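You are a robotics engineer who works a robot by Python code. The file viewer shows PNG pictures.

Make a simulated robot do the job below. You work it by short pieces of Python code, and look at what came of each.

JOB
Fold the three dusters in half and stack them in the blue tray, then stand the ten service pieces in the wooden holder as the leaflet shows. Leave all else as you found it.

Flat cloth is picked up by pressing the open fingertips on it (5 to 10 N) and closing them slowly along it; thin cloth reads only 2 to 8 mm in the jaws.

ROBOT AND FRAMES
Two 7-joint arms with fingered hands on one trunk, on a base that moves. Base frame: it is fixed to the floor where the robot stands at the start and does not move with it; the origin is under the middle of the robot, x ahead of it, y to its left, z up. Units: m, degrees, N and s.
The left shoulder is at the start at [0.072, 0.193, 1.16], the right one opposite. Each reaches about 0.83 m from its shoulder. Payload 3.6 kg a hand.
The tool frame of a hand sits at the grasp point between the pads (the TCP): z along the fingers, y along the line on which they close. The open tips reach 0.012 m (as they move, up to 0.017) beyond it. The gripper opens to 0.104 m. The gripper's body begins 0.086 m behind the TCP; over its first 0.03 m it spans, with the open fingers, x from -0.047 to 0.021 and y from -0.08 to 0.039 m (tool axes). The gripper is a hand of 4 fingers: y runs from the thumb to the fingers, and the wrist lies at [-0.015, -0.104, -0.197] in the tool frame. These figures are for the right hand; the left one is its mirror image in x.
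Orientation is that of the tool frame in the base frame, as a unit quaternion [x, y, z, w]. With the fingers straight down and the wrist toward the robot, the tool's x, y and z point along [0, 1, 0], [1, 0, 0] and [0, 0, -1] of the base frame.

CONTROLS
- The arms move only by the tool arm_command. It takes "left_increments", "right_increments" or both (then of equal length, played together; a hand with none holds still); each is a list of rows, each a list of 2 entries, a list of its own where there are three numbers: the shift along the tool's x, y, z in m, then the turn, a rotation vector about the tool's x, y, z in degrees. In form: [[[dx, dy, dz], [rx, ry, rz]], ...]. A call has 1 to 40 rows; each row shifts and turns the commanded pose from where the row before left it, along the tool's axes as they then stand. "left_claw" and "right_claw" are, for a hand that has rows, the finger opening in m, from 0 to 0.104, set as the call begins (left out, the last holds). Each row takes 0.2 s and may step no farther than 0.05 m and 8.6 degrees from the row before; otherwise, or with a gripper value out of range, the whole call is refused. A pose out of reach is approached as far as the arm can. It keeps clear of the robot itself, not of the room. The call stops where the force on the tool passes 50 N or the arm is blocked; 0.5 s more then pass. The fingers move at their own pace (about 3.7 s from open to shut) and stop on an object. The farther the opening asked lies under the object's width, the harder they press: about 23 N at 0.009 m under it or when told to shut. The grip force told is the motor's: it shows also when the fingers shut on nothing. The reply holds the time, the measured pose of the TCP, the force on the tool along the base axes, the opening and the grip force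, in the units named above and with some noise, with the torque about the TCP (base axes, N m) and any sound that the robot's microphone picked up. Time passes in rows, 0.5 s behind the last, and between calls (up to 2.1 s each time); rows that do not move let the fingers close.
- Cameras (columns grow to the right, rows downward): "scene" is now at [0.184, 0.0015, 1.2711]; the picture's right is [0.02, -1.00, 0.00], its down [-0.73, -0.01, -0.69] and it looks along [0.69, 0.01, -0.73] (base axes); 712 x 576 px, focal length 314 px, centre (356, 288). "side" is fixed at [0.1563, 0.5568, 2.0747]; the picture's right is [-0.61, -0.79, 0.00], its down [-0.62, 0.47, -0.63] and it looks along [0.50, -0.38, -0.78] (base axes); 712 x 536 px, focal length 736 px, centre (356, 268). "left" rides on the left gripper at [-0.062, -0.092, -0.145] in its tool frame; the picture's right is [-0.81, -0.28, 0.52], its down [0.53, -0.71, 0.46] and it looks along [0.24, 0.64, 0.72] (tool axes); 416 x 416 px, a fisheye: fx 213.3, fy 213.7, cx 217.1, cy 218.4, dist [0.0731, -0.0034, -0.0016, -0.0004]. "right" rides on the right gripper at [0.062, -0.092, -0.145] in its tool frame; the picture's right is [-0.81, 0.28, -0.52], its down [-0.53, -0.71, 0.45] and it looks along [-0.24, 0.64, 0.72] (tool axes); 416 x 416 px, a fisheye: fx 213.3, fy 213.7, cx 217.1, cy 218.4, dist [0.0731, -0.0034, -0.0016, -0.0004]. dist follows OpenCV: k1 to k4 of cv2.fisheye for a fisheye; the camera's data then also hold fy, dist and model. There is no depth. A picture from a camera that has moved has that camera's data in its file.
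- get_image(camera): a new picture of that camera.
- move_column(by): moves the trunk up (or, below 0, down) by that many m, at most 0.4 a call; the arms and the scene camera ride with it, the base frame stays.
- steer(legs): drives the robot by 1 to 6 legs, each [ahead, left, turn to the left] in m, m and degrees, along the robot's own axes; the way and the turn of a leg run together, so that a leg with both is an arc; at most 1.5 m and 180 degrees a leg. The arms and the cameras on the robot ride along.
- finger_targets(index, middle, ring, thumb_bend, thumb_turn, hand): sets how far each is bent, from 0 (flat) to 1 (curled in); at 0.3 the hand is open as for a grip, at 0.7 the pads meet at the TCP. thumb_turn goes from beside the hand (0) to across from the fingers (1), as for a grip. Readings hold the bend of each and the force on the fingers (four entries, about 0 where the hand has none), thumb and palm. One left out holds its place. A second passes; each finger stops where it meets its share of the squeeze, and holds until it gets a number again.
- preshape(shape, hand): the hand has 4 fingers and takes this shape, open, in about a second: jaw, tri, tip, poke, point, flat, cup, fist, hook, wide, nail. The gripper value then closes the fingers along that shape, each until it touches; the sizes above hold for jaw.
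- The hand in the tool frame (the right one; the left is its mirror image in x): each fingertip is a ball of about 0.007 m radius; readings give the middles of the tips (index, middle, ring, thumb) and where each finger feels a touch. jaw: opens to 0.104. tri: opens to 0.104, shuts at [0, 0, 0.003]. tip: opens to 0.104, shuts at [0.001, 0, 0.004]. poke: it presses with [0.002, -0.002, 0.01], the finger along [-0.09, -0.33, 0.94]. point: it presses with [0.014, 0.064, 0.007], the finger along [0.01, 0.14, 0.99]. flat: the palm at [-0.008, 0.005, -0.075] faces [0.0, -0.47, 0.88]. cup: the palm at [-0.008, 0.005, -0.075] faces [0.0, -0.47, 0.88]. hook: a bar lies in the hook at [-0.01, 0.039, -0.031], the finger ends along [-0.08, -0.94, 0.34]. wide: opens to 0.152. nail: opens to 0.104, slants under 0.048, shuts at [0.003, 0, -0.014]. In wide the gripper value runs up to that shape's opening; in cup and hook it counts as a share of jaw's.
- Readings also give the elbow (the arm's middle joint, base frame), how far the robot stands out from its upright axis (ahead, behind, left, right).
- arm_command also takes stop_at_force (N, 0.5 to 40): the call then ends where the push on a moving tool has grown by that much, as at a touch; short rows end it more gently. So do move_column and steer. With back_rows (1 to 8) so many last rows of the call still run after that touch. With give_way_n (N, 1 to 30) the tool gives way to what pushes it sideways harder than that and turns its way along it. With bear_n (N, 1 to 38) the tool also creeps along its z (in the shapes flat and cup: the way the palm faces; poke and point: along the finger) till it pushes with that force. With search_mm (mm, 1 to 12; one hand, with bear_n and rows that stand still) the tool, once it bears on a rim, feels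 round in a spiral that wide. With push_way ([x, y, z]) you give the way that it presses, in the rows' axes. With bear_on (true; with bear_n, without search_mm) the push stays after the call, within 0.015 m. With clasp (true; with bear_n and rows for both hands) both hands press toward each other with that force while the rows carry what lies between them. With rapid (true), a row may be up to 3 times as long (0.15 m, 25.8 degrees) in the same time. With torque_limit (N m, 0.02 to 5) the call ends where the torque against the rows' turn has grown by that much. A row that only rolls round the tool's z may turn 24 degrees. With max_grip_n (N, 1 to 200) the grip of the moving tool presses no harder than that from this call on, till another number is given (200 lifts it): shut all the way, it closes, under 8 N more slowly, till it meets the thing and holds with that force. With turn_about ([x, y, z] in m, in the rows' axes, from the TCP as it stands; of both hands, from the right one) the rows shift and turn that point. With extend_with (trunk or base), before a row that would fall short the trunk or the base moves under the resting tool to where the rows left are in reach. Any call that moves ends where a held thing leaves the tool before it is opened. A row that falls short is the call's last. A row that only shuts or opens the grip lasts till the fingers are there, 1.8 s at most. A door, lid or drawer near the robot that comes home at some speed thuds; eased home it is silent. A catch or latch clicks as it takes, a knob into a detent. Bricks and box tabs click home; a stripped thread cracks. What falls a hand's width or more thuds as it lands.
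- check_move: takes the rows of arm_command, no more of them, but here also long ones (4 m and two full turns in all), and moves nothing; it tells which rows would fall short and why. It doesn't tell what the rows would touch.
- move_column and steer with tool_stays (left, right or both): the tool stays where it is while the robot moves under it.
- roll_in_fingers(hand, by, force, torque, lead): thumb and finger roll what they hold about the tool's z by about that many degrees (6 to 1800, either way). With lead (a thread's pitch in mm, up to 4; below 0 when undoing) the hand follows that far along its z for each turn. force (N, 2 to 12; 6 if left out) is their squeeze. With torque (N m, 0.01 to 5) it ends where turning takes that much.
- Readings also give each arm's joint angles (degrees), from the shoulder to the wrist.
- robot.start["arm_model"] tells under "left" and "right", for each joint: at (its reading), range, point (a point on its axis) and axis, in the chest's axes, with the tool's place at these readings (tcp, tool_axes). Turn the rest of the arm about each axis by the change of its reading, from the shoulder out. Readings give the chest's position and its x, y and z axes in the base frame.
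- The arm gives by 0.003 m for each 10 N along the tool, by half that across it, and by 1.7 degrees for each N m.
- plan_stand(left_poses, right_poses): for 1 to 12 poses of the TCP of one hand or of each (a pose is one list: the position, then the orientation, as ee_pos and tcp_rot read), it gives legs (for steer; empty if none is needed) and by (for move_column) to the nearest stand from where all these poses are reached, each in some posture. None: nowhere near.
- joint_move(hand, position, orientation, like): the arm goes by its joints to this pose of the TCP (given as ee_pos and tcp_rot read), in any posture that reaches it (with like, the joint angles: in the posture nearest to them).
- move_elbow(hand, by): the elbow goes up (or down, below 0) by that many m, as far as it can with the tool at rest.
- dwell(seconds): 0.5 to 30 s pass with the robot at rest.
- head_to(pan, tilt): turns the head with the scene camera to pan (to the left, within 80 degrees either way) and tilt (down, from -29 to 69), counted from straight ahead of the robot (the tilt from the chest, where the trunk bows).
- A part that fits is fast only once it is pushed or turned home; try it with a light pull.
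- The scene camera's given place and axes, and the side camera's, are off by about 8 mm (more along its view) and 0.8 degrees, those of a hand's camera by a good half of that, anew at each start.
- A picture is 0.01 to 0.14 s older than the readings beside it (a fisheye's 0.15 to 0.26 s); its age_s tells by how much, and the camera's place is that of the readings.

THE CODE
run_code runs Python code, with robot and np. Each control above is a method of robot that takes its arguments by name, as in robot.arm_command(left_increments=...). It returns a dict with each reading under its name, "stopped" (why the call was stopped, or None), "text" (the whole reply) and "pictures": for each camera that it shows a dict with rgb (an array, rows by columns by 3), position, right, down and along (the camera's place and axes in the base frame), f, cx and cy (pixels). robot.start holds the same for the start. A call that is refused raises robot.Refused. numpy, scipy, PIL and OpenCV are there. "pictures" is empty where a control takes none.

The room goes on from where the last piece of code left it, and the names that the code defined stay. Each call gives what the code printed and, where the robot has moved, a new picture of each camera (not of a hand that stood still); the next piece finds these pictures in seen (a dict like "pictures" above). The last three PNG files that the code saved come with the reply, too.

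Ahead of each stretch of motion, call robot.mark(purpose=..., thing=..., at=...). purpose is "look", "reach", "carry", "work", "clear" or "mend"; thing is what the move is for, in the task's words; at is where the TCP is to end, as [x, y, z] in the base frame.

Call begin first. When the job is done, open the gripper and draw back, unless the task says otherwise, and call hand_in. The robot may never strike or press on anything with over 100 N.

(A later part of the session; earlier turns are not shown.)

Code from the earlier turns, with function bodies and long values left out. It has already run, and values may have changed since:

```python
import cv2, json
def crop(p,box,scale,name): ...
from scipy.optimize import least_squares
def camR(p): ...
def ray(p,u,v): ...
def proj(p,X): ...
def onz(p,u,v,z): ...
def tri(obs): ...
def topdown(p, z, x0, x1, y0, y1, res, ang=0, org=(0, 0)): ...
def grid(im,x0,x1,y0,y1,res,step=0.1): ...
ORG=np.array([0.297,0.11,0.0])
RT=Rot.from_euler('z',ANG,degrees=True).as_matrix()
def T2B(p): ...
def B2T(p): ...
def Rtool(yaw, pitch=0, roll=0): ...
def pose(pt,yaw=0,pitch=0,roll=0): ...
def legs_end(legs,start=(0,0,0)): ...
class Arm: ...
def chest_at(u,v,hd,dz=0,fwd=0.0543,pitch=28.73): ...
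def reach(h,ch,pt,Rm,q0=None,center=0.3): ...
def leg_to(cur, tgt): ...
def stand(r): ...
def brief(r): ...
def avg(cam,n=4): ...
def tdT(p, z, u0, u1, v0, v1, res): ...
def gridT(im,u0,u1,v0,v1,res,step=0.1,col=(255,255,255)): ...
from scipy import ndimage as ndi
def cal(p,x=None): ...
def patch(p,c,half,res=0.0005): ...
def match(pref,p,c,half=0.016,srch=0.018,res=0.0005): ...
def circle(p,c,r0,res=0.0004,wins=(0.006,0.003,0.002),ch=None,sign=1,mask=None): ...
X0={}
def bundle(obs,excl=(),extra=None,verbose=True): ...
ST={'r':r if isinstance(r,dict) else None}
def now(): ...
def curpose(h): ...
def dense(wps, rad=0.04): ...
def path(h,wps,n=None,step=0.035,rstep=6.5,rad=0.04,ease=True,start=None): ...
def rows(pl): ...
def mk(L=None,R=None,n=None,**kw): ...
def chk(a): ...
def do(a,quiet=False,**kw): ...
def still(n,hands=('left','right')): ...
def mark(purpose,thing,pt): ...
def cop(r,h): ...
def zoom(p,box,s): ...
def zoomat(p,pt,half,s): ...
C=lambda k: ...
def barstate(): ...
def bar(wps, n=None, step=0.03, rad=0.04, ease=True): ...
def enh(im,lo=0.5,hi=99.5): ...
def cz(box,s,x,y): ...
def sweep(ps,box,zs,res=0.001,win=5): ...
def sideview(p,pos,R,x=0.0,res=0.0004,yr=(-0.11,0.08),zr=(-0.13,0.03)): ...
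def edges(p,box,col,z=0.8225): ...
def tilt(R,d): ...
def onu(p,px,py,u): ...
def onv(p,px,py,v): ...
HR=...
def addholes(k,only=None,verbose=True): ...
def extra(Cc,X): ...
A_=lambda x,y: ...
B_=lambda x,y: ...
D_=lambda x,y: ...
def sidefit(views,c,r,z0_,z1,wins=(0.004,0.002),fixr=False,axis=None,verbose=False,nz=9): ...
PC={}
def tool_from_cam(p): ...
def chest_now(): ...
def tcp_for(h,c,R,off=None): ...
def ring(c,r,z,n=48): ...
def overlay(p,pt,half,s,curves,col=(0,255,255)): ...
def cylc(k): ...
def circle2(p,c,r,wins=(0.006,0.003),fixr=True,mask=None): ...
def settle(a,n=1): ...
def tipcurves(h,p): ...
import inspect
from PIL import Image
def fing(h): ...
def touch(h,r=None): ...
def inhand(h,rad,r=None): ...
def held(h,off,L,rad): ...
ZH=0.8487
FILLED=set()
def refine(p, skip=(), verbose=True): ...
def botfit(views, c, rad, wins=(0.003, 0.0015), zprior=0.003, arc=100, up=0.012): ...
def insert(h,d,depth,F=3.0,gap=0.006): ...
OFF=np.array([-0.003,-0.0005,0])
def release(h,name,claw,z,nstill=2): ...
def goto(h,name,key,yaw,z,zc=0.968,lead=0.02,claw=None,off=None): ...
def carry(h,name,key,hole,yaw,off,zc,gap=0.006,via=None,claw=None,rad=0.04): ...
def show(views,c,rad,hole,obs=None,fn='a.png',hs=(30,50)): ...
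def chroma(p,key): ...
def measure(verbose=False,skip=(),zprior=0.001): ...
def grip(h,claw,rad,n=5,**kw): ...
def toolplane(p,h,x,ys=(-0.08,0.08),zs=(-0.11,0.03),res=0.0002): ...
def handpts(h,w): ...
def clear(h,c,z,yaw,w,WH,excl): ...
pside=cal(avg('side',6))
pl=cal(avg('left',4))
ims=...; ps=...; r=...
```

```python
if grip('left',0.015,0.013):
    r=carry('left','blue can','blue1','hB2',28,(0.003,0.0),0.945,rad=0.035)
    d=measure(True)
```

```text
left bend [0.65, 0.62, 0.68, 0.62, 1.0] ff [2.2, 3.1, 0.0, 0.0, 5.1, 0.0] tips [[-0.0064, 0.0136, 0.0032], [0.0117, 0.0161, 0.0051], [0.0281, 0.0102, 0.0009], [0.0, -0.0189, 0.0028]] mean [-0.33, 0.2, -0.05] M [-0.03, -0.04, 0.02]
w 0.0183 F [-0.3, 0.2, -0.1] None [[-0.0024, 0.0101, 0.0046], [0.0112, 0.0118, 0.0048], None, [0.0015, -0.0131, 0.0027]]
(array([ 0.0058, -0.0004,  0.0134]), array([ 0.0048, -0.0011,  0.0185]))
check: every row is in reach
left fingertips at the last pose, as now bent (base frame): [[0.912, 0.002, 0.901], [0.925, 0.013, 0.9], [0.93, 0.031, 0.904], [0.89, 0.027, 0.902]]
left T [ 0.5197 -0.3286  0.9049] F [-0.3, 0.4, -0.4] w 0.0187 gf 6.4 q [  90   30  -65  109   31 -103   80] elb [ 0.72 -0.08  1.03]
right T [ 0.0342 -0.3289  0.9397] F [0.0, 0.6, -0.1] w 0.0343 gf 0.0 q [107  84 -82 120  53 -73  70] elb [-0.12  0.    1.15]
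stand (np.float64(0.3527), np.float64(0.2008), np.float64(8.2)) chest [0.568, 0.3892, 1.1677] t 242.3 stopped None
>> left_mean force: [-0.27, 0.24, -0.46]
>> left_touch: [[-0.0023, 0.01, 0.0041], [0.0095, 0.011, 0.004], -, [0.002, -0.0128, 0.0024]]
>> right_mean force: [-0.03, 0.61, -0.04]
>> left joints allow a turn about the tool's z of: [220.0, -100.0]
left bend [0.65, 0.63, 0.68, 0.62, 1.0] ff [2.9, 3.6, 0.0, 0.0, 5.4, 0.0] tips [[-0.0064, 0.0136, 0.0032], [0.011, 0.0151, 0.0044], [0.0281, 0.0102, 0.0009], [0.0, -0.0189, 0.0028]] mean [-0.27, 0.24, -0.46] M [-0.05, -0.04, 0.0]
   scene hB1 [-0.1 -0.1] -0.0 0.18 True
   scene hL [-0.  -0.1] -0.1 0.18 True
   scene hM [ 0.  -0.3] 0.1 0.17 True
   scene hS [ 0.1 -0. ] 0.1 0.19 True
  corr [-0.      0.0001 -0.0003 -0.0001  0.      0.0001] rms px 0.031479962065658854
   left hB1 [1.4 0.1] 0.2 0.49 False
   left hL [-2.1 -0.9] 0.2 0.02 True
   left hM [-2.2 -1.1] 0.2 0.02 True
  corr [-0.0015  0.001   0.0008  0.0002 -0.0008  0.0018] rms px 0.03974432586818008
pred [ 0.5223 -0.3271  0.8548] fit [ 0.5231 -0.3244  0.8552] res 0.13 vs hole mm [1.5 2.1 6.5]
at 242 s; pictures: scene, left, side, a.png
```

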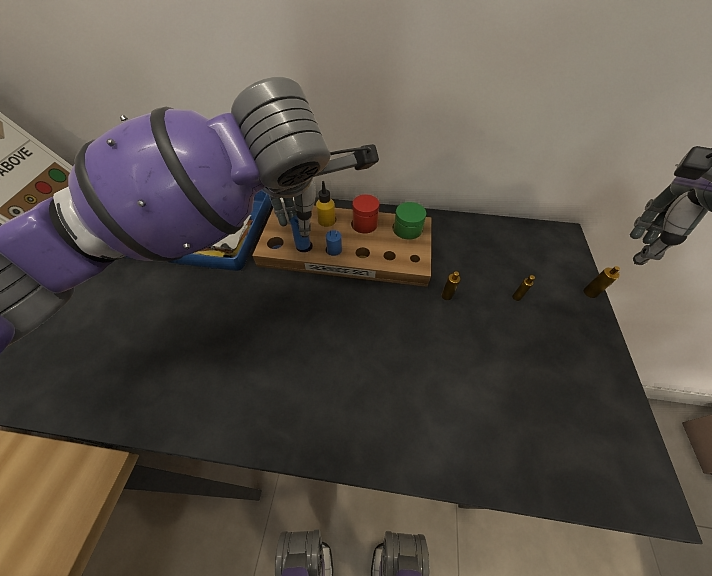

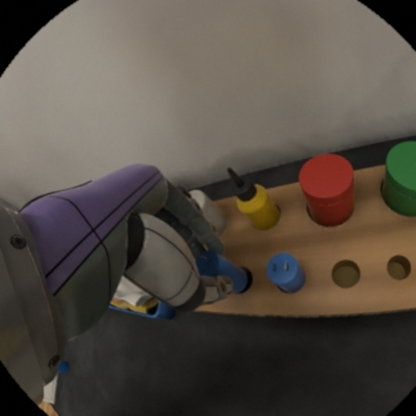

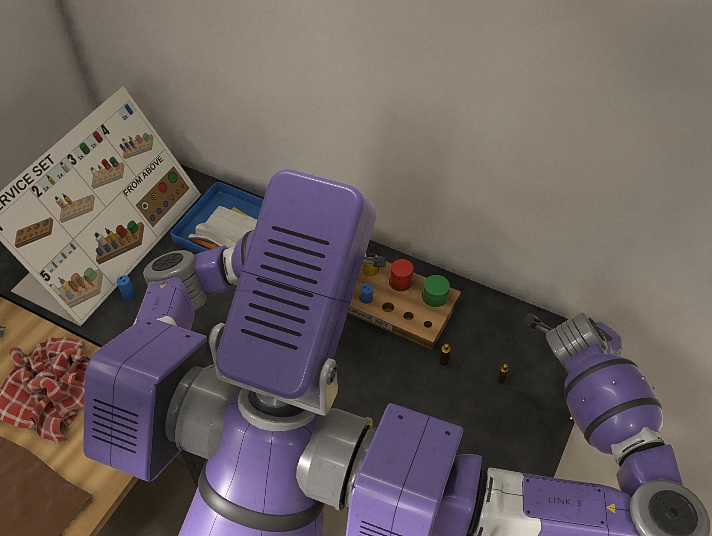

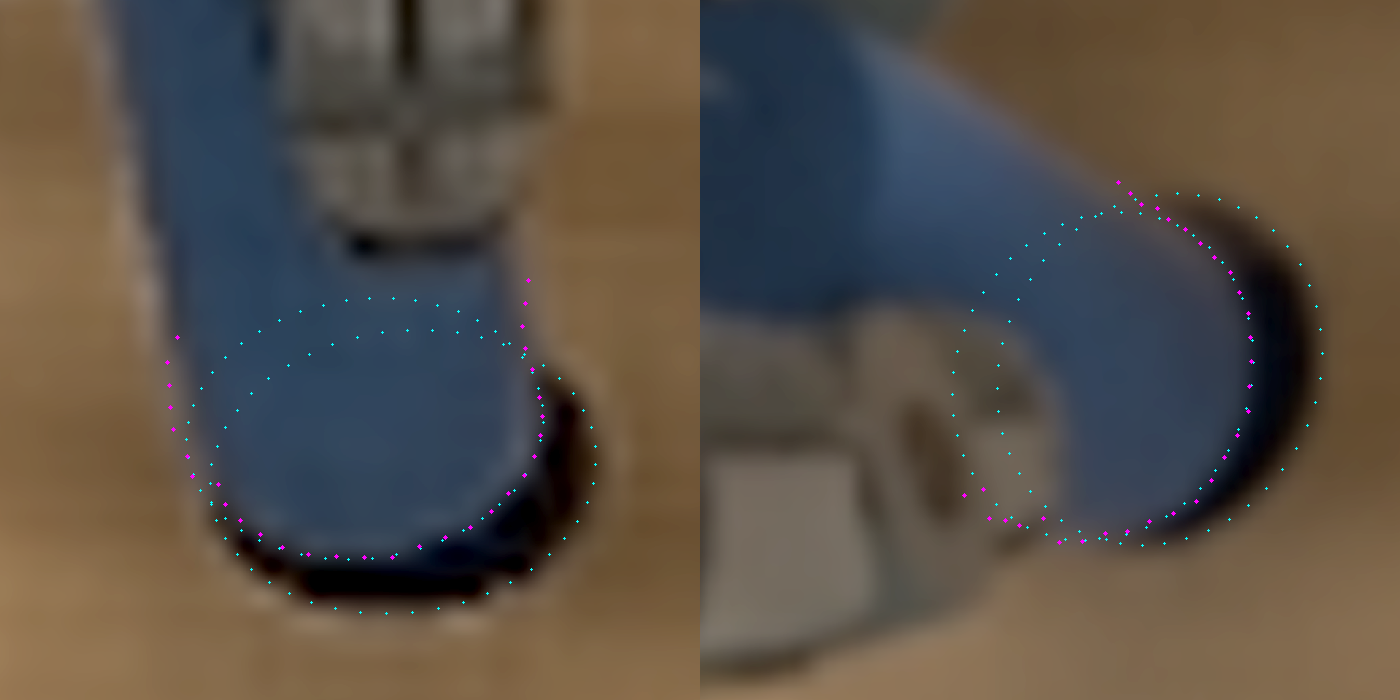

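```python
r=insert('left',(-0.0014,-0.002),d[2]+0.026)
```

```text
left T [ 0.5181 -0.3316  0.8768] F [-0.6, -0.1, 0.6] w 0.0183 gf 9.1 q [  87   29  -66  106   28 -100   81] elb [ 0.72 -0.07  1.02]
right T [ 0.0341 -0.3288  0.9397] F [0.0, 0.4, 0.0] w 0.0343 gf 0.0 q [107  84 -82 120  53 -73  70] elb [-0.12  0.    1.15]
stand (np.float64(0.3527), np.float64(0.2008), np.float64(8.2)) chest [0.5678, 0.3893, 1.1677] t 244.6 stopped stopped in row 8 (left hand): the force on the tool changed by as much as was asked; the commanded pose now lies on the row's line, as far along as the tool got
>> left_touch: [[-0.0017, 0.0099, 0.0042], [0.0096, 0.0109, 0.0034], -, [0.002, -0.0138, 0.0029]]
>> left joints allow a turn about the tool's z of: [220.0, -110.0]
>> stopped in row 8 (left hand): the force on the tool changed by as much as was asked; the commanded pose now lies on the row's line, as far along as the tool got
left bend [0.65, 0.63, 0.68, 0.62, 1.0] ff [2.6, 4.3, 0.0, 0.0, 6.8, 0.0] tips [[-0.0064, 0.0136, 0.0032], [0.011, 0.0151, 0.0044], [0.0281, 0.0102, 0.0009], [0.0015, -0.0183, 0.0029]] mean None M [0.0, -0.04, 0.03]
went down 0.0281
at 245 s; pictures: scene, left, side
```

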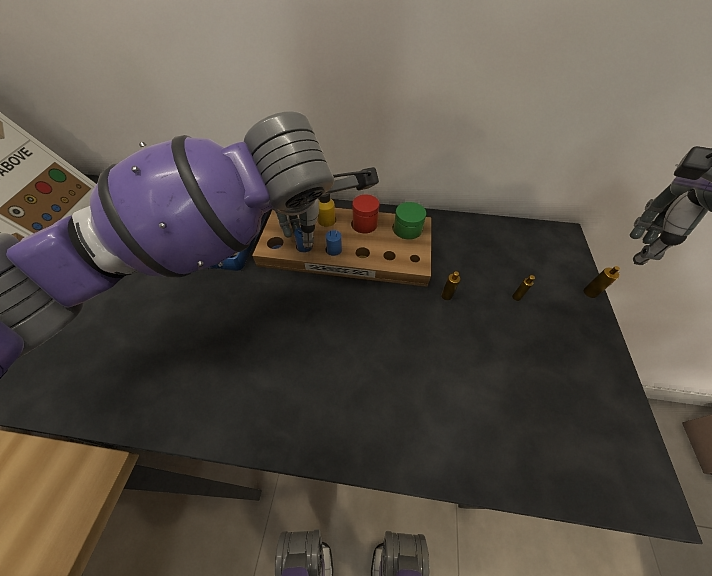

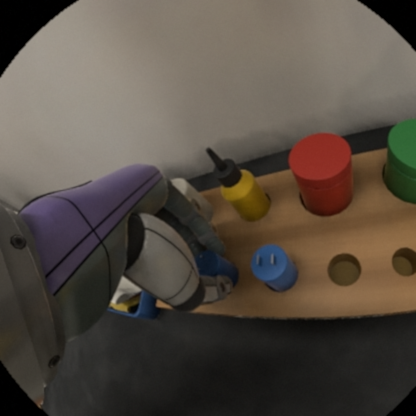

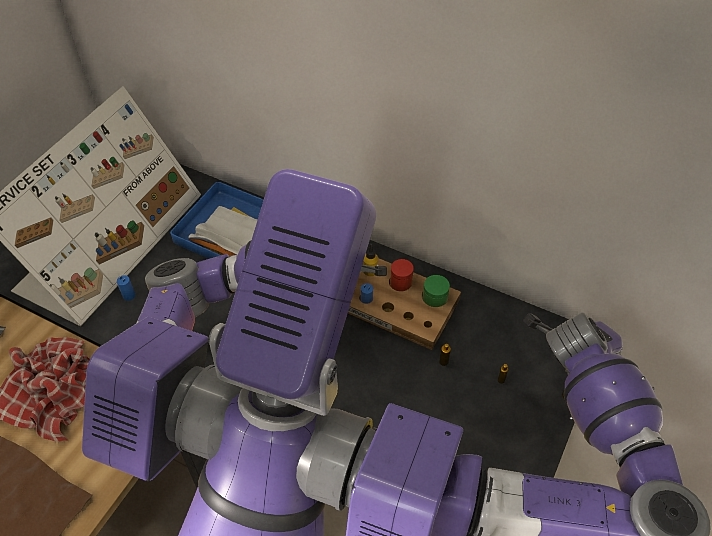

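```python
FILLED.add('hB2')
r=release('left','blue can',0.032,0.925,2); print(r['stopped'],curpose('left')[0],r['left_grip_width'])
if r['stopped'] is None: r=goto('left','blue can','blue2',14,0.870,zc=0.948,lead=0.015,claw=0.038,off=(0.002,-0.0005))
```

```text
None [ 0.5185 -0.3309  0.9243] 0.0318
check: every row is in reach
left fingertips at the last pose, as now bent (base frame): [[1.191, 0.353, 0.865], [1.205, 0.364, 0.865], [1.219, 0.373, 0.868], [1.167, 0.394, 0.866]]
left T [ 0.9172 -0.1096  0.8687] F [-0.3, 0.3, 0.0] w 0.037 gf 0.0 q [ 67 108 -70 108  83 -21  18] elb [0.85 0.24 1.22]
right T [ 0.0342 -0.3289  0.9397] F [-0.2, 0.3, -0.1] w 0.0343 gf 0.1 q [107  84 -82 120  53 -73  70] elb [-0.12  0.    1.15]
stand (np.float64(0.3527), np.float64(0.2008), np.float64(8.2)) chest [0.5679, 0.3892, 1.1679] t 250.7 stopped None
>> left_mean force: [-0.18, 0.21, -0.13]
>> right_mean force: [-0.17, 0.22, -0.06]
>> left joints allow a turn about the tool's z of: [0.0, 0.0]
ff [0.0, 0.0, 0.0, 0.0, 0.0, 0.0]
at 251 s; pictures: scene, left, side, a.png
```

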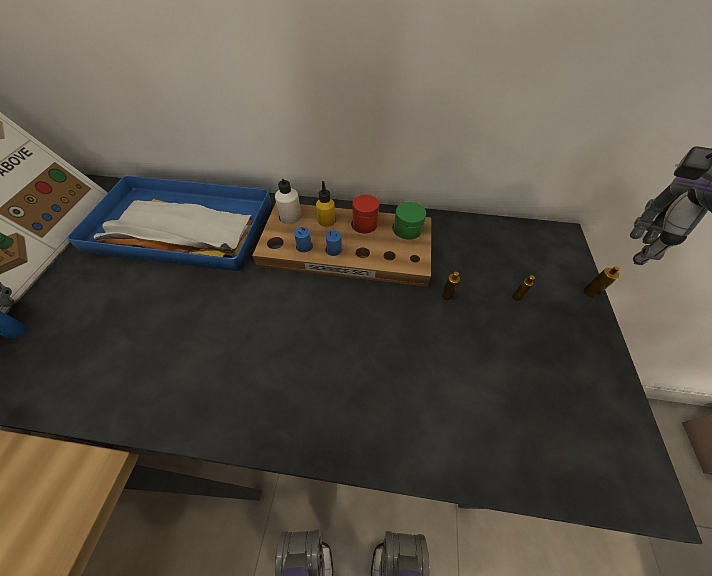

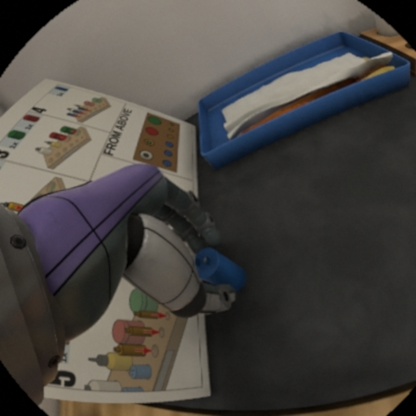

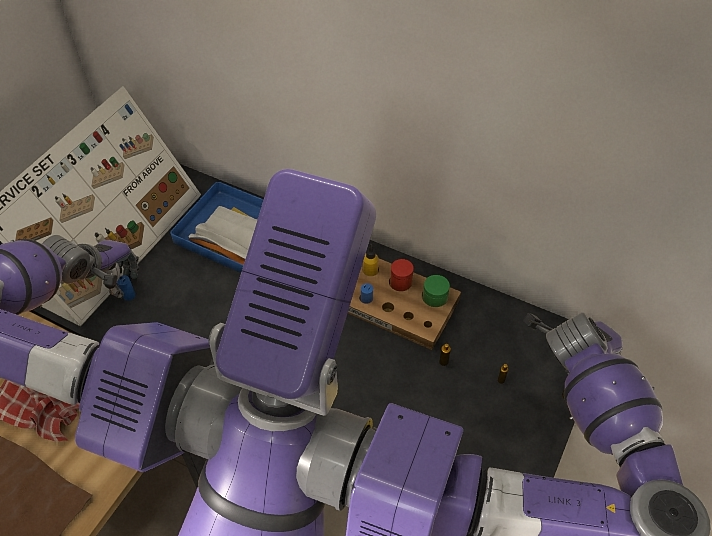

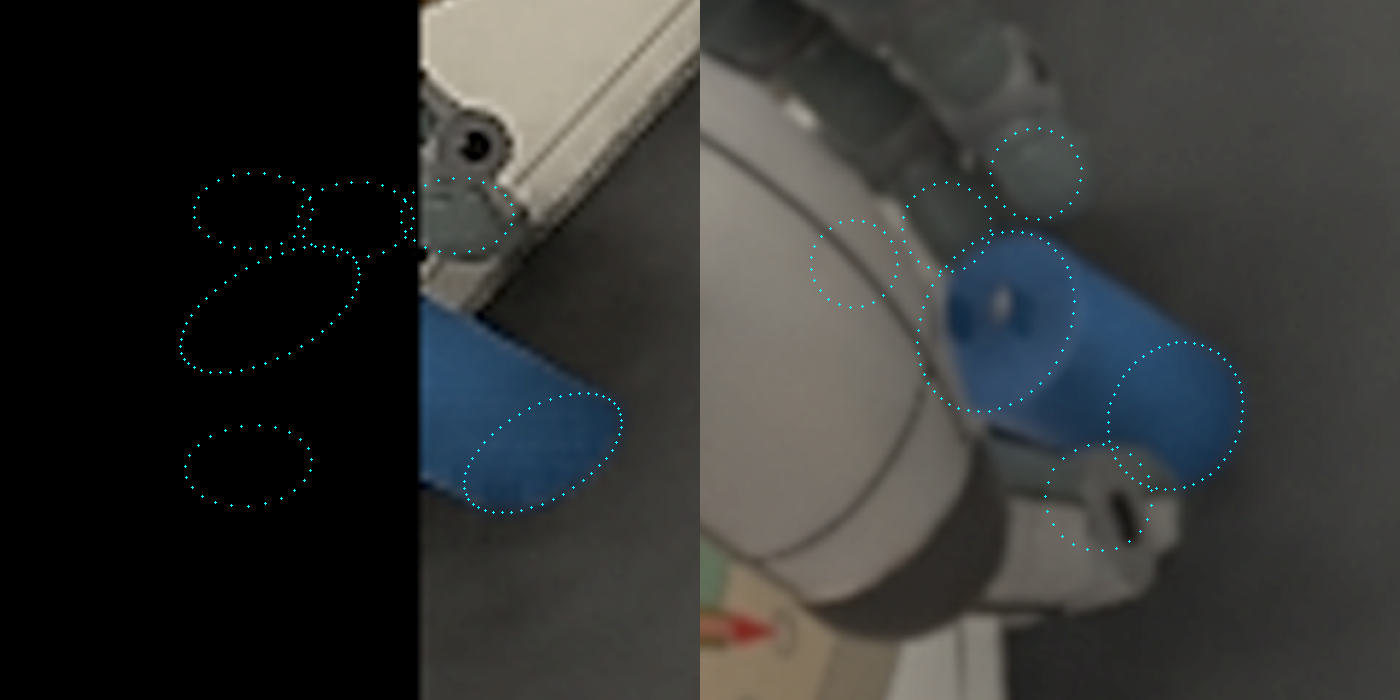

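```python
if grip('left',0.015,0.013):
    r=carry('left','blue can','blue2','hB1',40,(0.0045,-0.002),0.945,rad=0.035)
    d=measure(True)
```

```text
left bend [0.62, 0.61, 0.65, 0.62, 1.0] ff [2.9, 3.5, 0.0, 0.1, 6.0, 0.1] tips [[-0.0063, 0.0168, 0.0036], [0.0106, 0.0185, 0.0044], [0.0274, 0.014, -0.0008], [0.0003, -0.0157, 0.002]] mean [-0.3, 0.31, 0.12] M [-0.04, -0.04, 0.02]
w 0.0215 F [-0.2, 0.3, 0.4] None [[-0.0029, 0.0133, 0.0029], [0.0086, 0.0139, 0.0037], None, [0.0006, -0.0097, 0.0028]]
(array([0.0034, 0.0025, 0.0125]), array([0.0037, 0.0019, 0.0179]))
check: every row is in reach
left fingertips at the last pose, as now bent (base frame): [[0.964, 0.023, 0.898], [0.974, 0.037, 0.898], [0.977, 0.055, 0.902], [0.937, 0.043, 0.9]]
left T [ 0.571  -0.329   0.9025] F [-0.4, 0.2, -0.4] w 0.0168 gf 4.4 q [  87   32  -61  107   28 -108   84] elb [ 0.73 -0.06  1.02]
right T [ 0.0342 -0.3289  0.9397] F [-0.3, 0.1, 0.1] w 0.0343 gf 0.1 q [107  84 -82 120  53 -73  70] elb [-0.12  0.    1.15]
stand (np.float64(0.3527), np.float64(0.2008), np.float64(8.2)) chest [0.568, 0.389, 1.167] t 257.0 stopped None
>> left_mean force: [-0.32, 0.18, -0.47]
>> left_touch: [[-0.0028, 0.0113, 0.0045], [0.0081, 0.0137, 0.0041], -, [0.0026, -0.0111, 0.0021]]
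>> right_mean force: [-0.36, 0.19, 0.08]
>> left joints allow a turn about the tool's z of: [230.0, -100.0]
left bend [0.63, 0.61, 0.68, 0.64, 1.0] ff [2.8, 4.0, 0.1, 0.0, 5.5, 0.1] tips [[-0.0051, 0.015, 0.0039], [0.0106, 0.0175, 0.0044], [0.0282, 0.0118, -0.0001], [0.0, -0.0156, 0.0029]] mean [-0.32, 0.18, -0.47] M [-0.03, -0.05, 0.01]
   scene hL [-0.1 -0.1] 0.1 0.19 True
   scene hM [-0.1 -0.2] 0.1 0.19 True
   scene hS [0.1 0.1] 0.1 0.17 True
  corr [-0.0001  0.0001 -0.0004 -0.0001  0.0001 -0.0006] rms px 0.04163998223056913
pred [ 0.5734 -0.3245  0.8534] fit [ 0.5739 -0.326   0.8514] res 0.21 vs hole mm [ 0.4 -0.5  2.7]
at 257 s; pictures: scene, left, side, a.png
```

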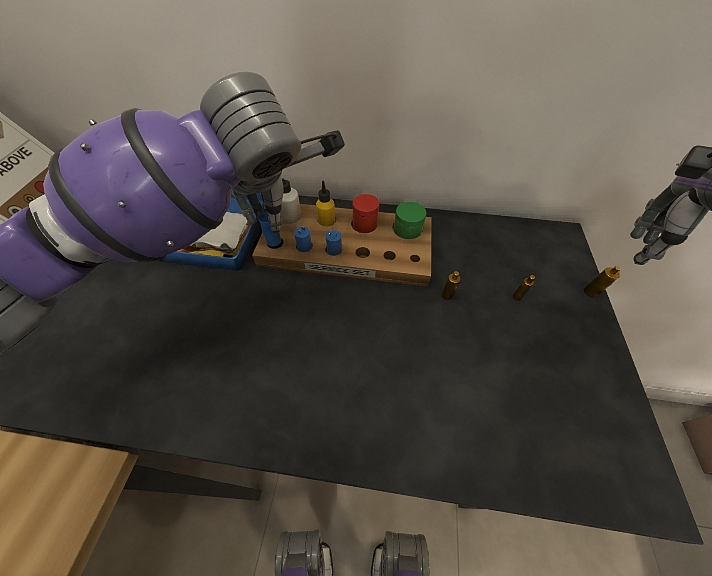

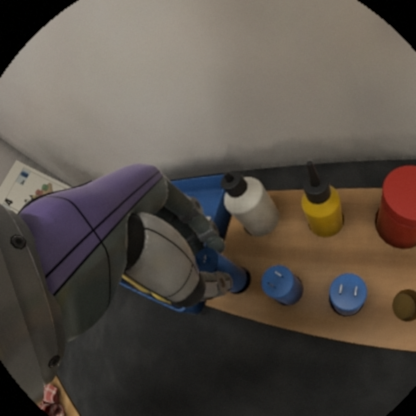

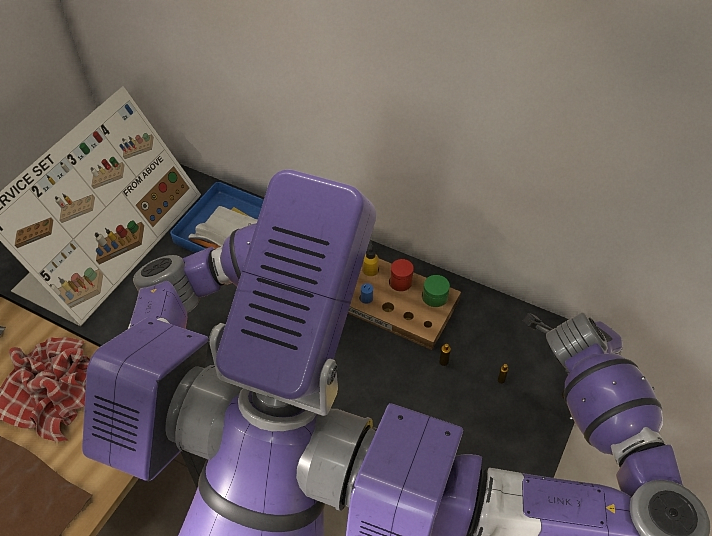

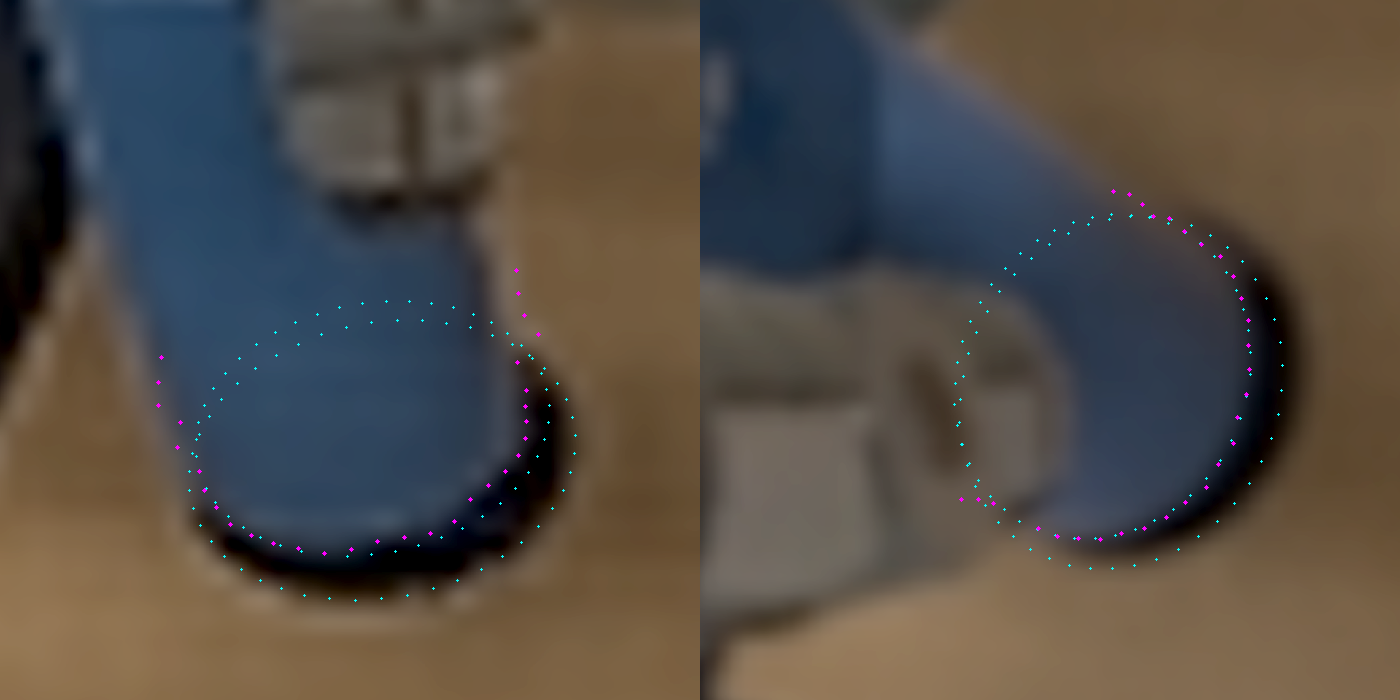

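```python
qs,qh,cb,d=ST['m']; c=held('left',ST['held']['off'],ST['held']['L'],0.013)
q2=cal(qh,np.array([-0.0015,0.001,0.0008,0.0002,-0.0008,0.0018]))
def arcfit(p,hole,c_from,half=60):
    c0=np.array([*X0[hole][:2],ZH]); o=B2T(p['position']); a0=np.arctan2(o[1]-c0[1],o[0]-c0[0])
    an=a0+np.radians(np.linspace(-half,half,25)); rs=HR[hole]+np.arange(-0.0025,0.004,0.0001)
    U=c0[0]+np.cos(an)[:,None]*rs; Vv=c0[1]+np.sin(an)[:,None]*rs
    uv=proj(p,ORG+np.stack([U,Vv,np.full_like(U,ZH)],-1)@RT.T).astype(np.float32)
    I=cv2.remap(p['rgb'][...,0].astype(np.float32),uv[...,0],uv[...,1],cv2.INTER_CUBIC); G=ndi.gaussian_filter1d(I,4,axis=1,order=1,mode='nearest'); k=G.argmax(1)
    e=rs[k]-HR[hole]; A=np.c_[np.cos(an),np.sin(an)]; s=least_squares(lambda x:A@x-e,[0,0],loss='cauchy',f_scale=0.0003,x_scale=0.001); return s.x
for nm,p in(('scene',qs),('left',qh),('left2',q2)): print(nm,(arcfit(p,'hB1',c)*1000).round(2))
sh=arcfit(q2,'hB1',c); q3=dict(q2); q3['position']=q2['position']-RT@np.array([*sh,0])
for q in(q2,q3):
    cb,e,obs=botfit([chroma(qs,'blue'),chroma(q,'blue')],c,0.013,zprior=0.001); d=cb-[*X0['hB1'][:2],ZH]; print((d*1000).round(1),round(e,2))
show([qs,q3],cb,0.013,'hB1',obs,hs=(15,27))
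```

```text
scene [-0.08  0.06]
left [-1.25 -1.17]
left2 [0.4  0.01]
[1.  0.7 4.6] 0.15
[0.6 0.7 4.7] 0.18
at 257 s; pictures: a.png
```

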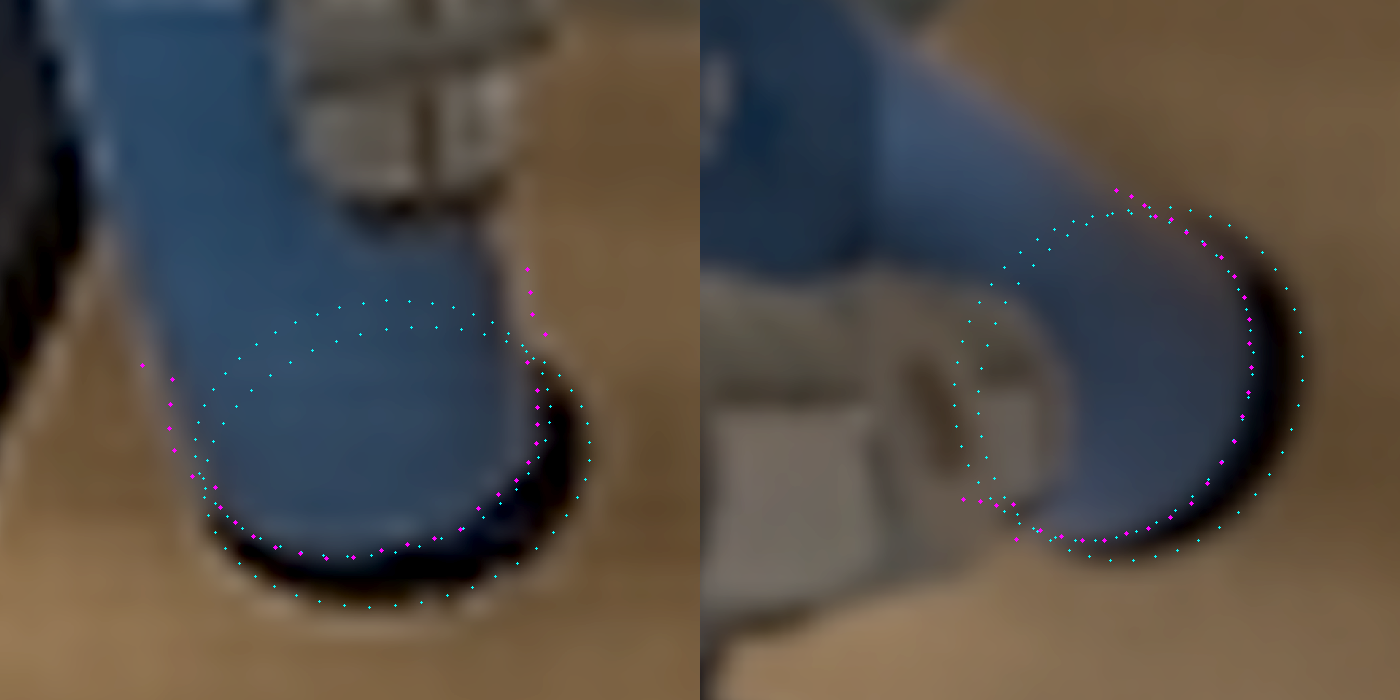

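```python
r=insert('left',(-0.0009,-0.0005),0.0047+0.026)
```

```text
left T [ 0.5697 -0.3296  0.8764] F [-0.6, 0.1, 0.9] w 0.0192 gf 10.6 q [  85   32  -62  106   26 -105   84] elb [ 0.73 -0.06  1.01]
right T [ 0.0341 -0.3288  0.9397] F [-0.3, 0.3, 0.2] w 0.0343 gf 0.1 q [107  84 -82 120  53 -73  70] elb [-0.12  0.    1.15]
stand (np.float64(0.3527), np.float64(0.2008), np.float64(8.2)) chest [0.5679, 0.3891, 1.167] t 259.0 stopped stopped in row 7 (left hand): the force on the tool changed by as much as was asked; the commanded pose now lies on the row's line, as far along as the tool got
>> left_touch: [[-0.0028, 0.0117, 0.0039], [0.0103, 0.0137, 0.0045], -, [0.0017, -0.0102, 0.0031]]
>> left joints allow a turn about the tool's z of: [230.0, -100.0]
>> stopped in row 7 (left hand): the force on the tool changed by as much as was asked; the commanded pose now lies on the row's line, as far along as the tool got
left bend [0.63, 0.61, 0.68, 0.63, 1.0] ff [4.4, 5.6, 0.1, 0.0, 9.0, 0.0] tips [[-0.0051, 0.015, 0.0039], [0.0117, 0.0185, 0.0045], [0.0282, 0.0118, -0.0001], [-0.0008, -0.0153, 0.0027]] mean None M [-0.06, -0.09, 0.01]
went down 0.0261
at 259 s; pictures: scene, left, side
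```

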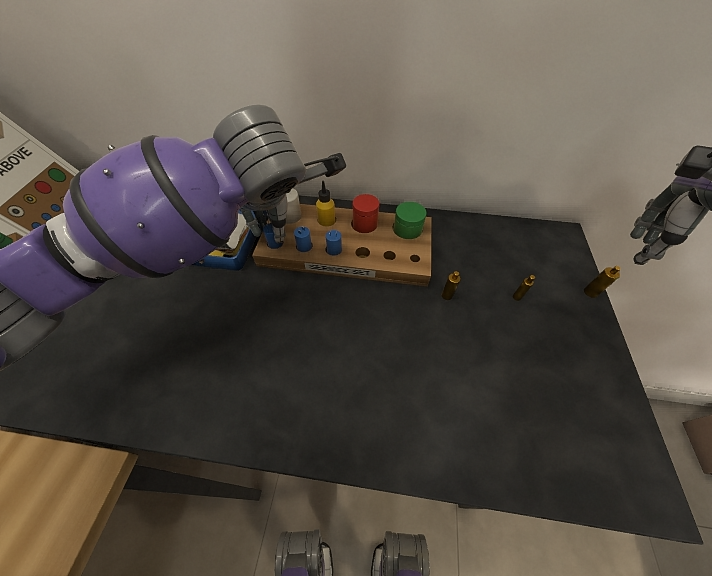

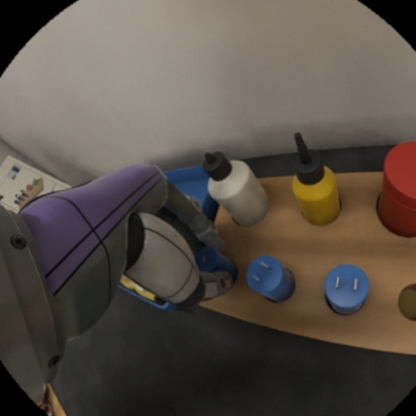

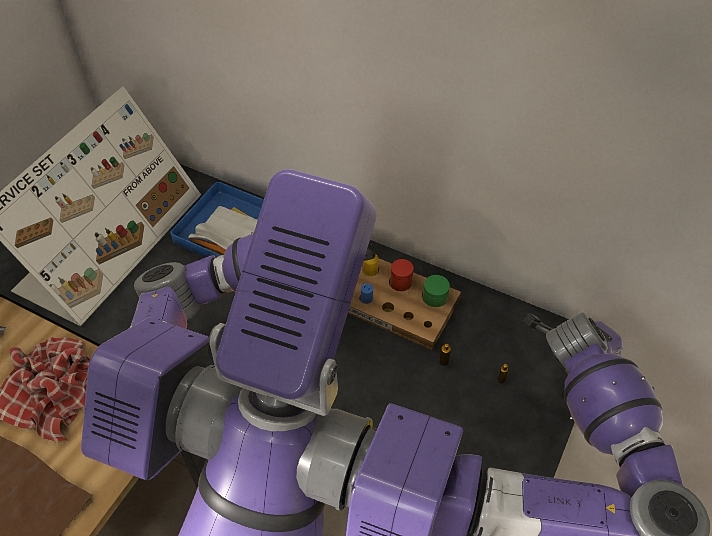

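```python
FILLED.add('hB1')
ps=cal(avg('scene',8)); pr=cal(avg('right',8)); pside=cal(avg('side',8))
ims=[]
for k in('L','M','S'):
    d_=PC[k]; vs=[ps,pr] if k=='L' else [ps,pr,pside]
    print(k,d_,sidefit(vs,d_['c'],d_['r'],0.828,0.86,fixr=True,wins=(0.003,0.0015)))
    ims.append(np.hstack([overlay(p,[*d_['c'],0.85],h_,220.2/h_,cylc(k))[:440,:440] for p,h_ in((ps,26),(pr,30),(pside,22))]))
Image.fromarray(np.vstack(ims)).save('a.png')
```

```text
L {'c': array([ 0.0315, -0.3287]), 'r': 0.011, 'top': np.float64(0.8725660511606129)} (array([ 0.0247, -0.3365]), 0.011, 0.0003406398508142283, 36)
M {'c': array([ 0.2707, -0.2823]), 'r': 0.009, 'top': np.float64(0.871242414430607)} (array([ 0.2707, -0.2823]), 0.009, 0.00022192673353134407, 36)
S {'c': array([ 0.1559, -0.2982]), 'r': 0.007, 'top': np.float64(0.8660398293108403)} (array([ 0.1561, -0.299 ]), 0.007, 0.00029792454624173736, 54)
at 259 s; pictures: a.png
```

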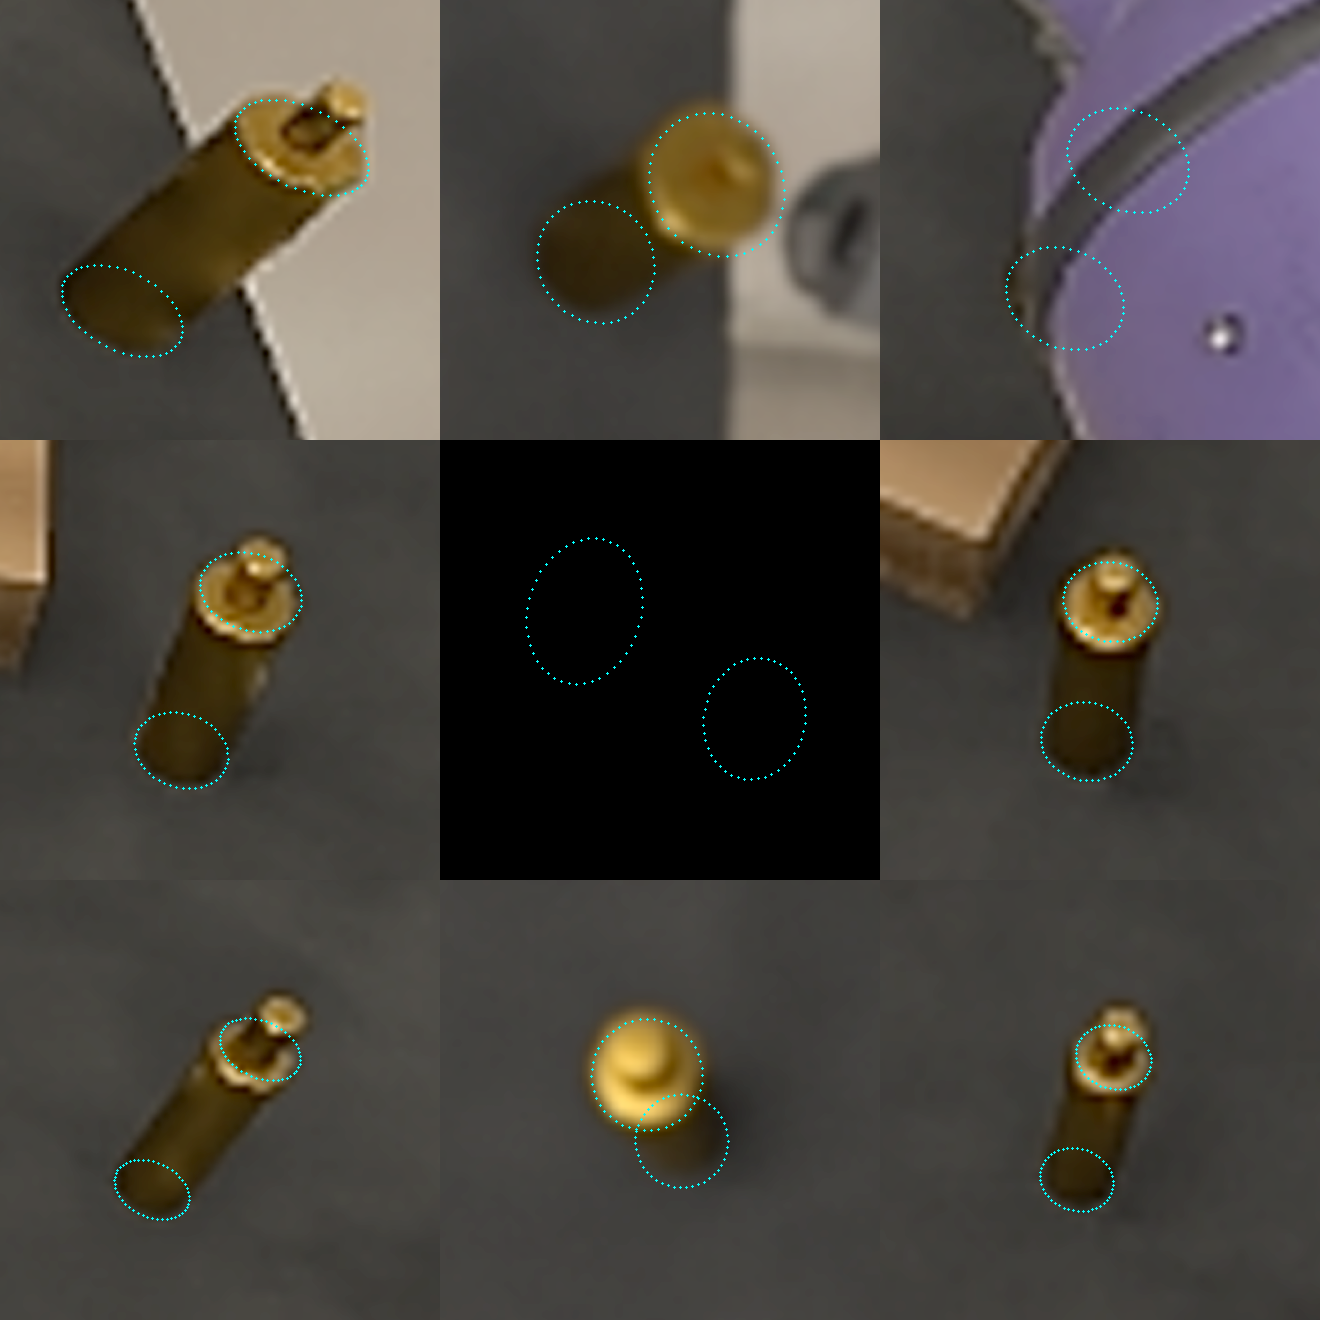

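```python
r=release('left','blue can',0.032,0.925,2); print(r['stopped'],curpose('left')[0],r['left_grip_width'])
if r['stopped'] is None:
    p0,R_=curpose('left'); RL=Rtool(-20); tL=tcp_for('right',PC['L']['c']+np.array([0.0003,-0.0005]),RL,np.array([-0.0025,0,0]))
    a=mk(L=[([p0[0]+0.02,p0[1]+0.02,0.96],R_),([0.78,-0.17,1.0],Rtool(5))],R=[([*tL,0.868],RL)],step=0.04,rad=0.03); settle(a,2)
    c=chk(a); assert 'every row is in reach' in c['text'],c['text']
    mark('reach','large brass weight',[*tL,0.868]); r=do(a); print(r['right_finger forces'])
    ps=cal(avg('scene',4)); ph=cal(avg('right',4)); d_=PC['L']
    ims=[overlay(p,[*d_['c'],0.855],h_,350/h_,cylc('L')+tipcurves('right',p)) for p,h_ in ((ps,35),(ph,50))]
    Image.fromarray(np.hstack(ims)).save('a.png')
```

```text
None [ 0.57   -0.3295  0.9255] 0.031
check: every row is in reach
left fingertips at the last pose, as now bent (base frame): [[1.085, 0.242, 0.996], [1.102, 0.25, 0.996], [1.115, 0.258, 1.0], [1.068, 0.286, 0.997]]
right fingertips at the last pose, as now bent (base frame): [[0.467, -0.202, 0.864], [0.45, -0.203, 0.864], [0.433, -0.205, 0.867], [0.458, -0.155, 0.865]]
left T [ 0.7799 -0.1699  1.0004] F [-0.3, 0.1, 0.0] w 0.031 gf 0.1 q [ 82  99 -48 126  80 -58  31] elb [0.86 0.21 1.19]
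right T [ 0.0342 -0.3294  0.8678] F [-0.3, 0.4, 0.0] w 0.0343 gf 0.0 q [ 99  82 -86 118  43 -65  78] elb [-0.12 -0.01  1.13]
stand (np.float64(0.3527), np.float64(0.2008), np.float64(8.2)) chest [0.568, 0.389, 1.1667] t 264.0 stopped None
>> left_mean force: [-0.38, 0.35, -0.18]
>> right_mean force: [-0.35, 0.36, -0.09]
>> left joints allow a turn about the tool's z of: [190.0, -60.0]
>> right joints allow a turn about the tool's z of: [120.0, -210.0]
[0.0, 0.1, 0.0, 0.1, 0.0, 0.0]
at 264 s; pictures: scene, right, left, side, a.png
```

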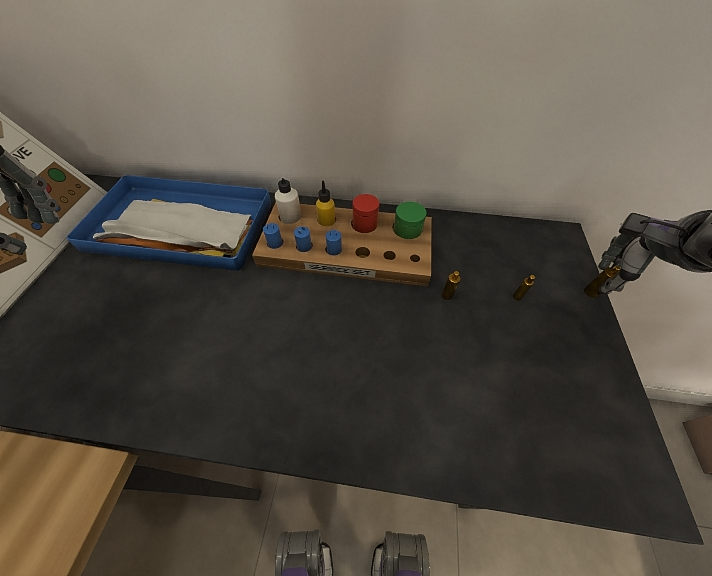

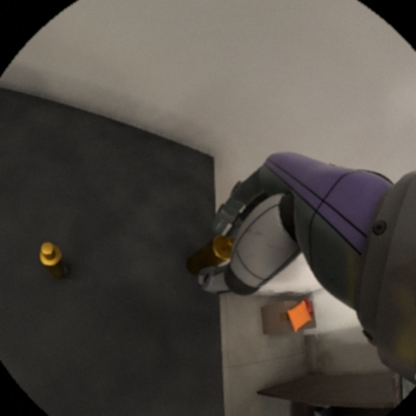

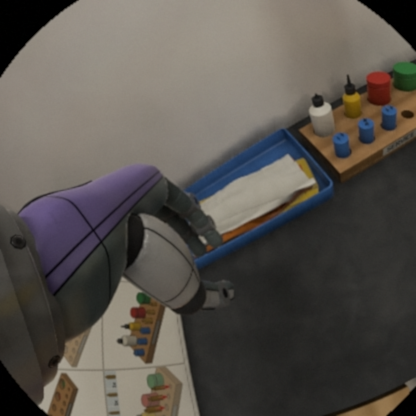

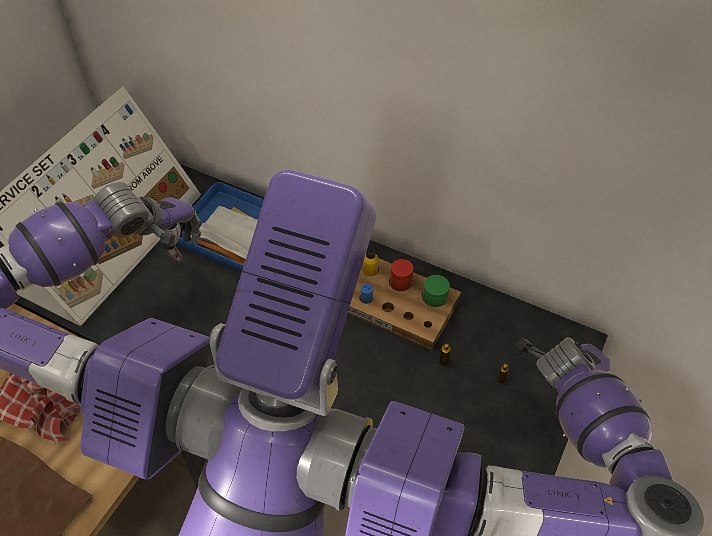

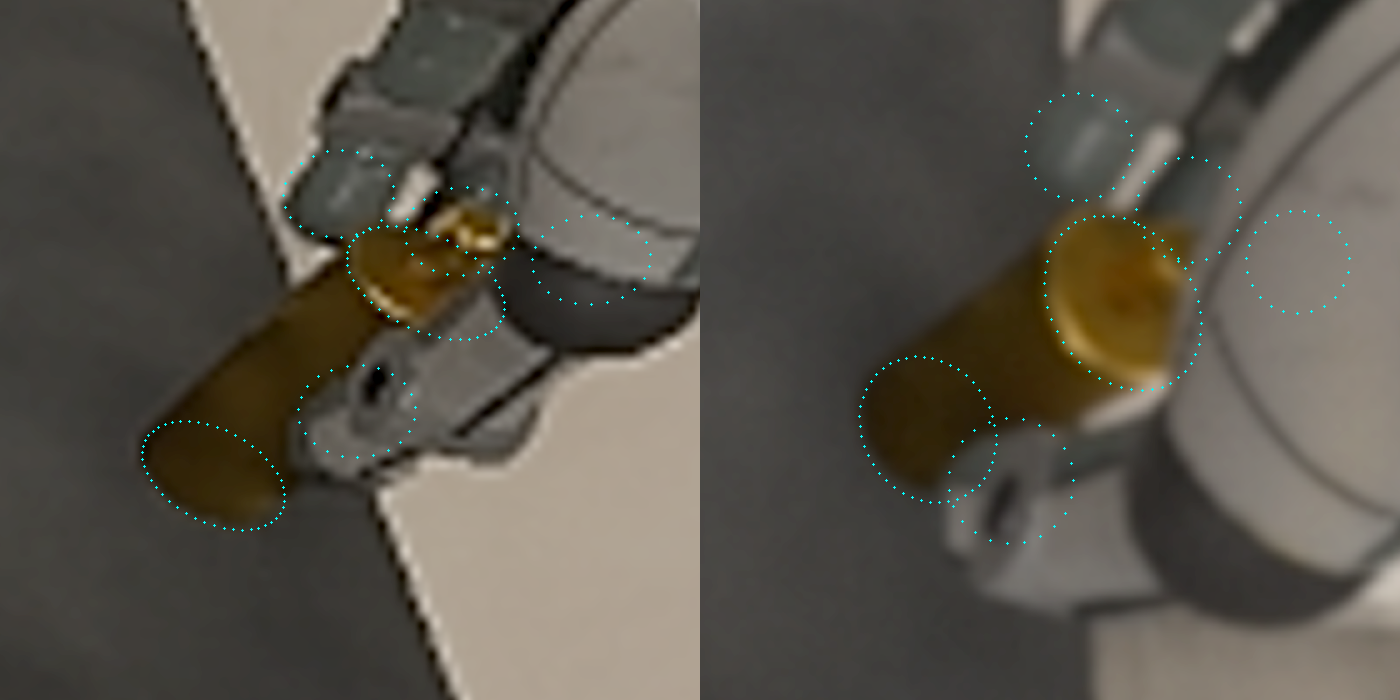

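```python
if grip('right',0.009,0.011,n=6):
    r=carry('right','large brass weight','L','hL',-40,(-0.0025,0.0),0.94,rad=0.035)
    d=measure(True)
```

```text
right bend [0.63, 0.64, 0.68, 0.65, 1.0] ff [4.9, 3.4, 0.0, 0.0, 8.1, 0.1] tips [[0.0058, 0.0159, 0.0042], [-0.0116, 0.0152, 0.0042], [-0.0277, 0.0105, 0.0002], [-0.0005, -0.0142, 0.0032]] mean [-0.39, 0.61, 0.12] M [-0.06, -0.05, 0.02]
w 0.0156 F [-0.4, 0.7, 0.5] None [[0.0043, 0.0114, 0.0039], [-0.0066, 0.0106, 0.0041], None, [-0.0002, -0.0088, 0.0031]]
(array([-0.0005,  0.0019,  0.0107]), array([-0.0024,  0.0019,  0.0162]))
check: every row is in reach
right fingertips at the last pose, as now bent (base frame): [[0.816, -0.041, 0.897], [0.8, -0.035, 0.897], [0.785, -0.027, 0.901], [0.819, -0.011, 0.898]]
left T [ 0.7798 -0.17    1.0002] F [-0.5, 0.4, 0.0] w 0.031 gf 0.0 q [ 82  99 -49 126  79 -58  31] elb [0.86 0.21 1.19]
right T [ 0.4214 -0.3291  0.9008] F [-0.2, 0.3, -1.8] w 0.0171 gf 12.5 q [ 123    8 -106   91   66  -99  131] elb [ 0.2  -0.21  1.17]
stand (np.float64(0.3527), np.float64(0.2008), np.float64(8.2)) chest [0.5679, 0.3892, 1.1685] t 270.0 stopped None
>> left_mean force: [-0.44, 0.3, -0.02]
>> right_mean force: [-0.25, 0.42, -1.87]
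>> right_touch: [[0.0023, 0.0119, 0.0036], [-0.0077, 0.011, 0.0037], -, [-0.0012, -0.0084, 0.0015]]
>> right joints allow a turn about the tool's z of: [80.0, -100.0]
right bend [0.63, 0.64, 0.68, 0.64, 1.0] ff [6.4, 3.8, 0.0, 0.0, 9.3, 0.0] tips [[0.0058, 0.0159, 0.0042], [-0.0116, 0.0152, 0.0042], [-0.0277, 0.0105, 0.0002], [0.0004, -0.0145, 0.0023]] mean [-0.25, 0.42, -1.87] M [-0.04, -0.02, 0.02]
   scene hM [-0.1 -0. ] 0.1 0.18 True
   scene hS [-0.1 -0.1] 0.1 0.19 True
  corr [-0.0001  0.     -0.     -0.     -0.0001  0.0002] rms px 0.011765295512964482
   right hM [ 1.9 -3. ] -1.4 0.43 False
   right hS [-1.8 -1.6] -1.8 0.45 False
pred [ 0.4191 -0.3274  0.8526] fit [ 0.4197 -0.328   0.8524] res 0.21 vs hole mm [0.2 0.2 3.7]
at 270 s; pictures: scene, right, side, a.png
```

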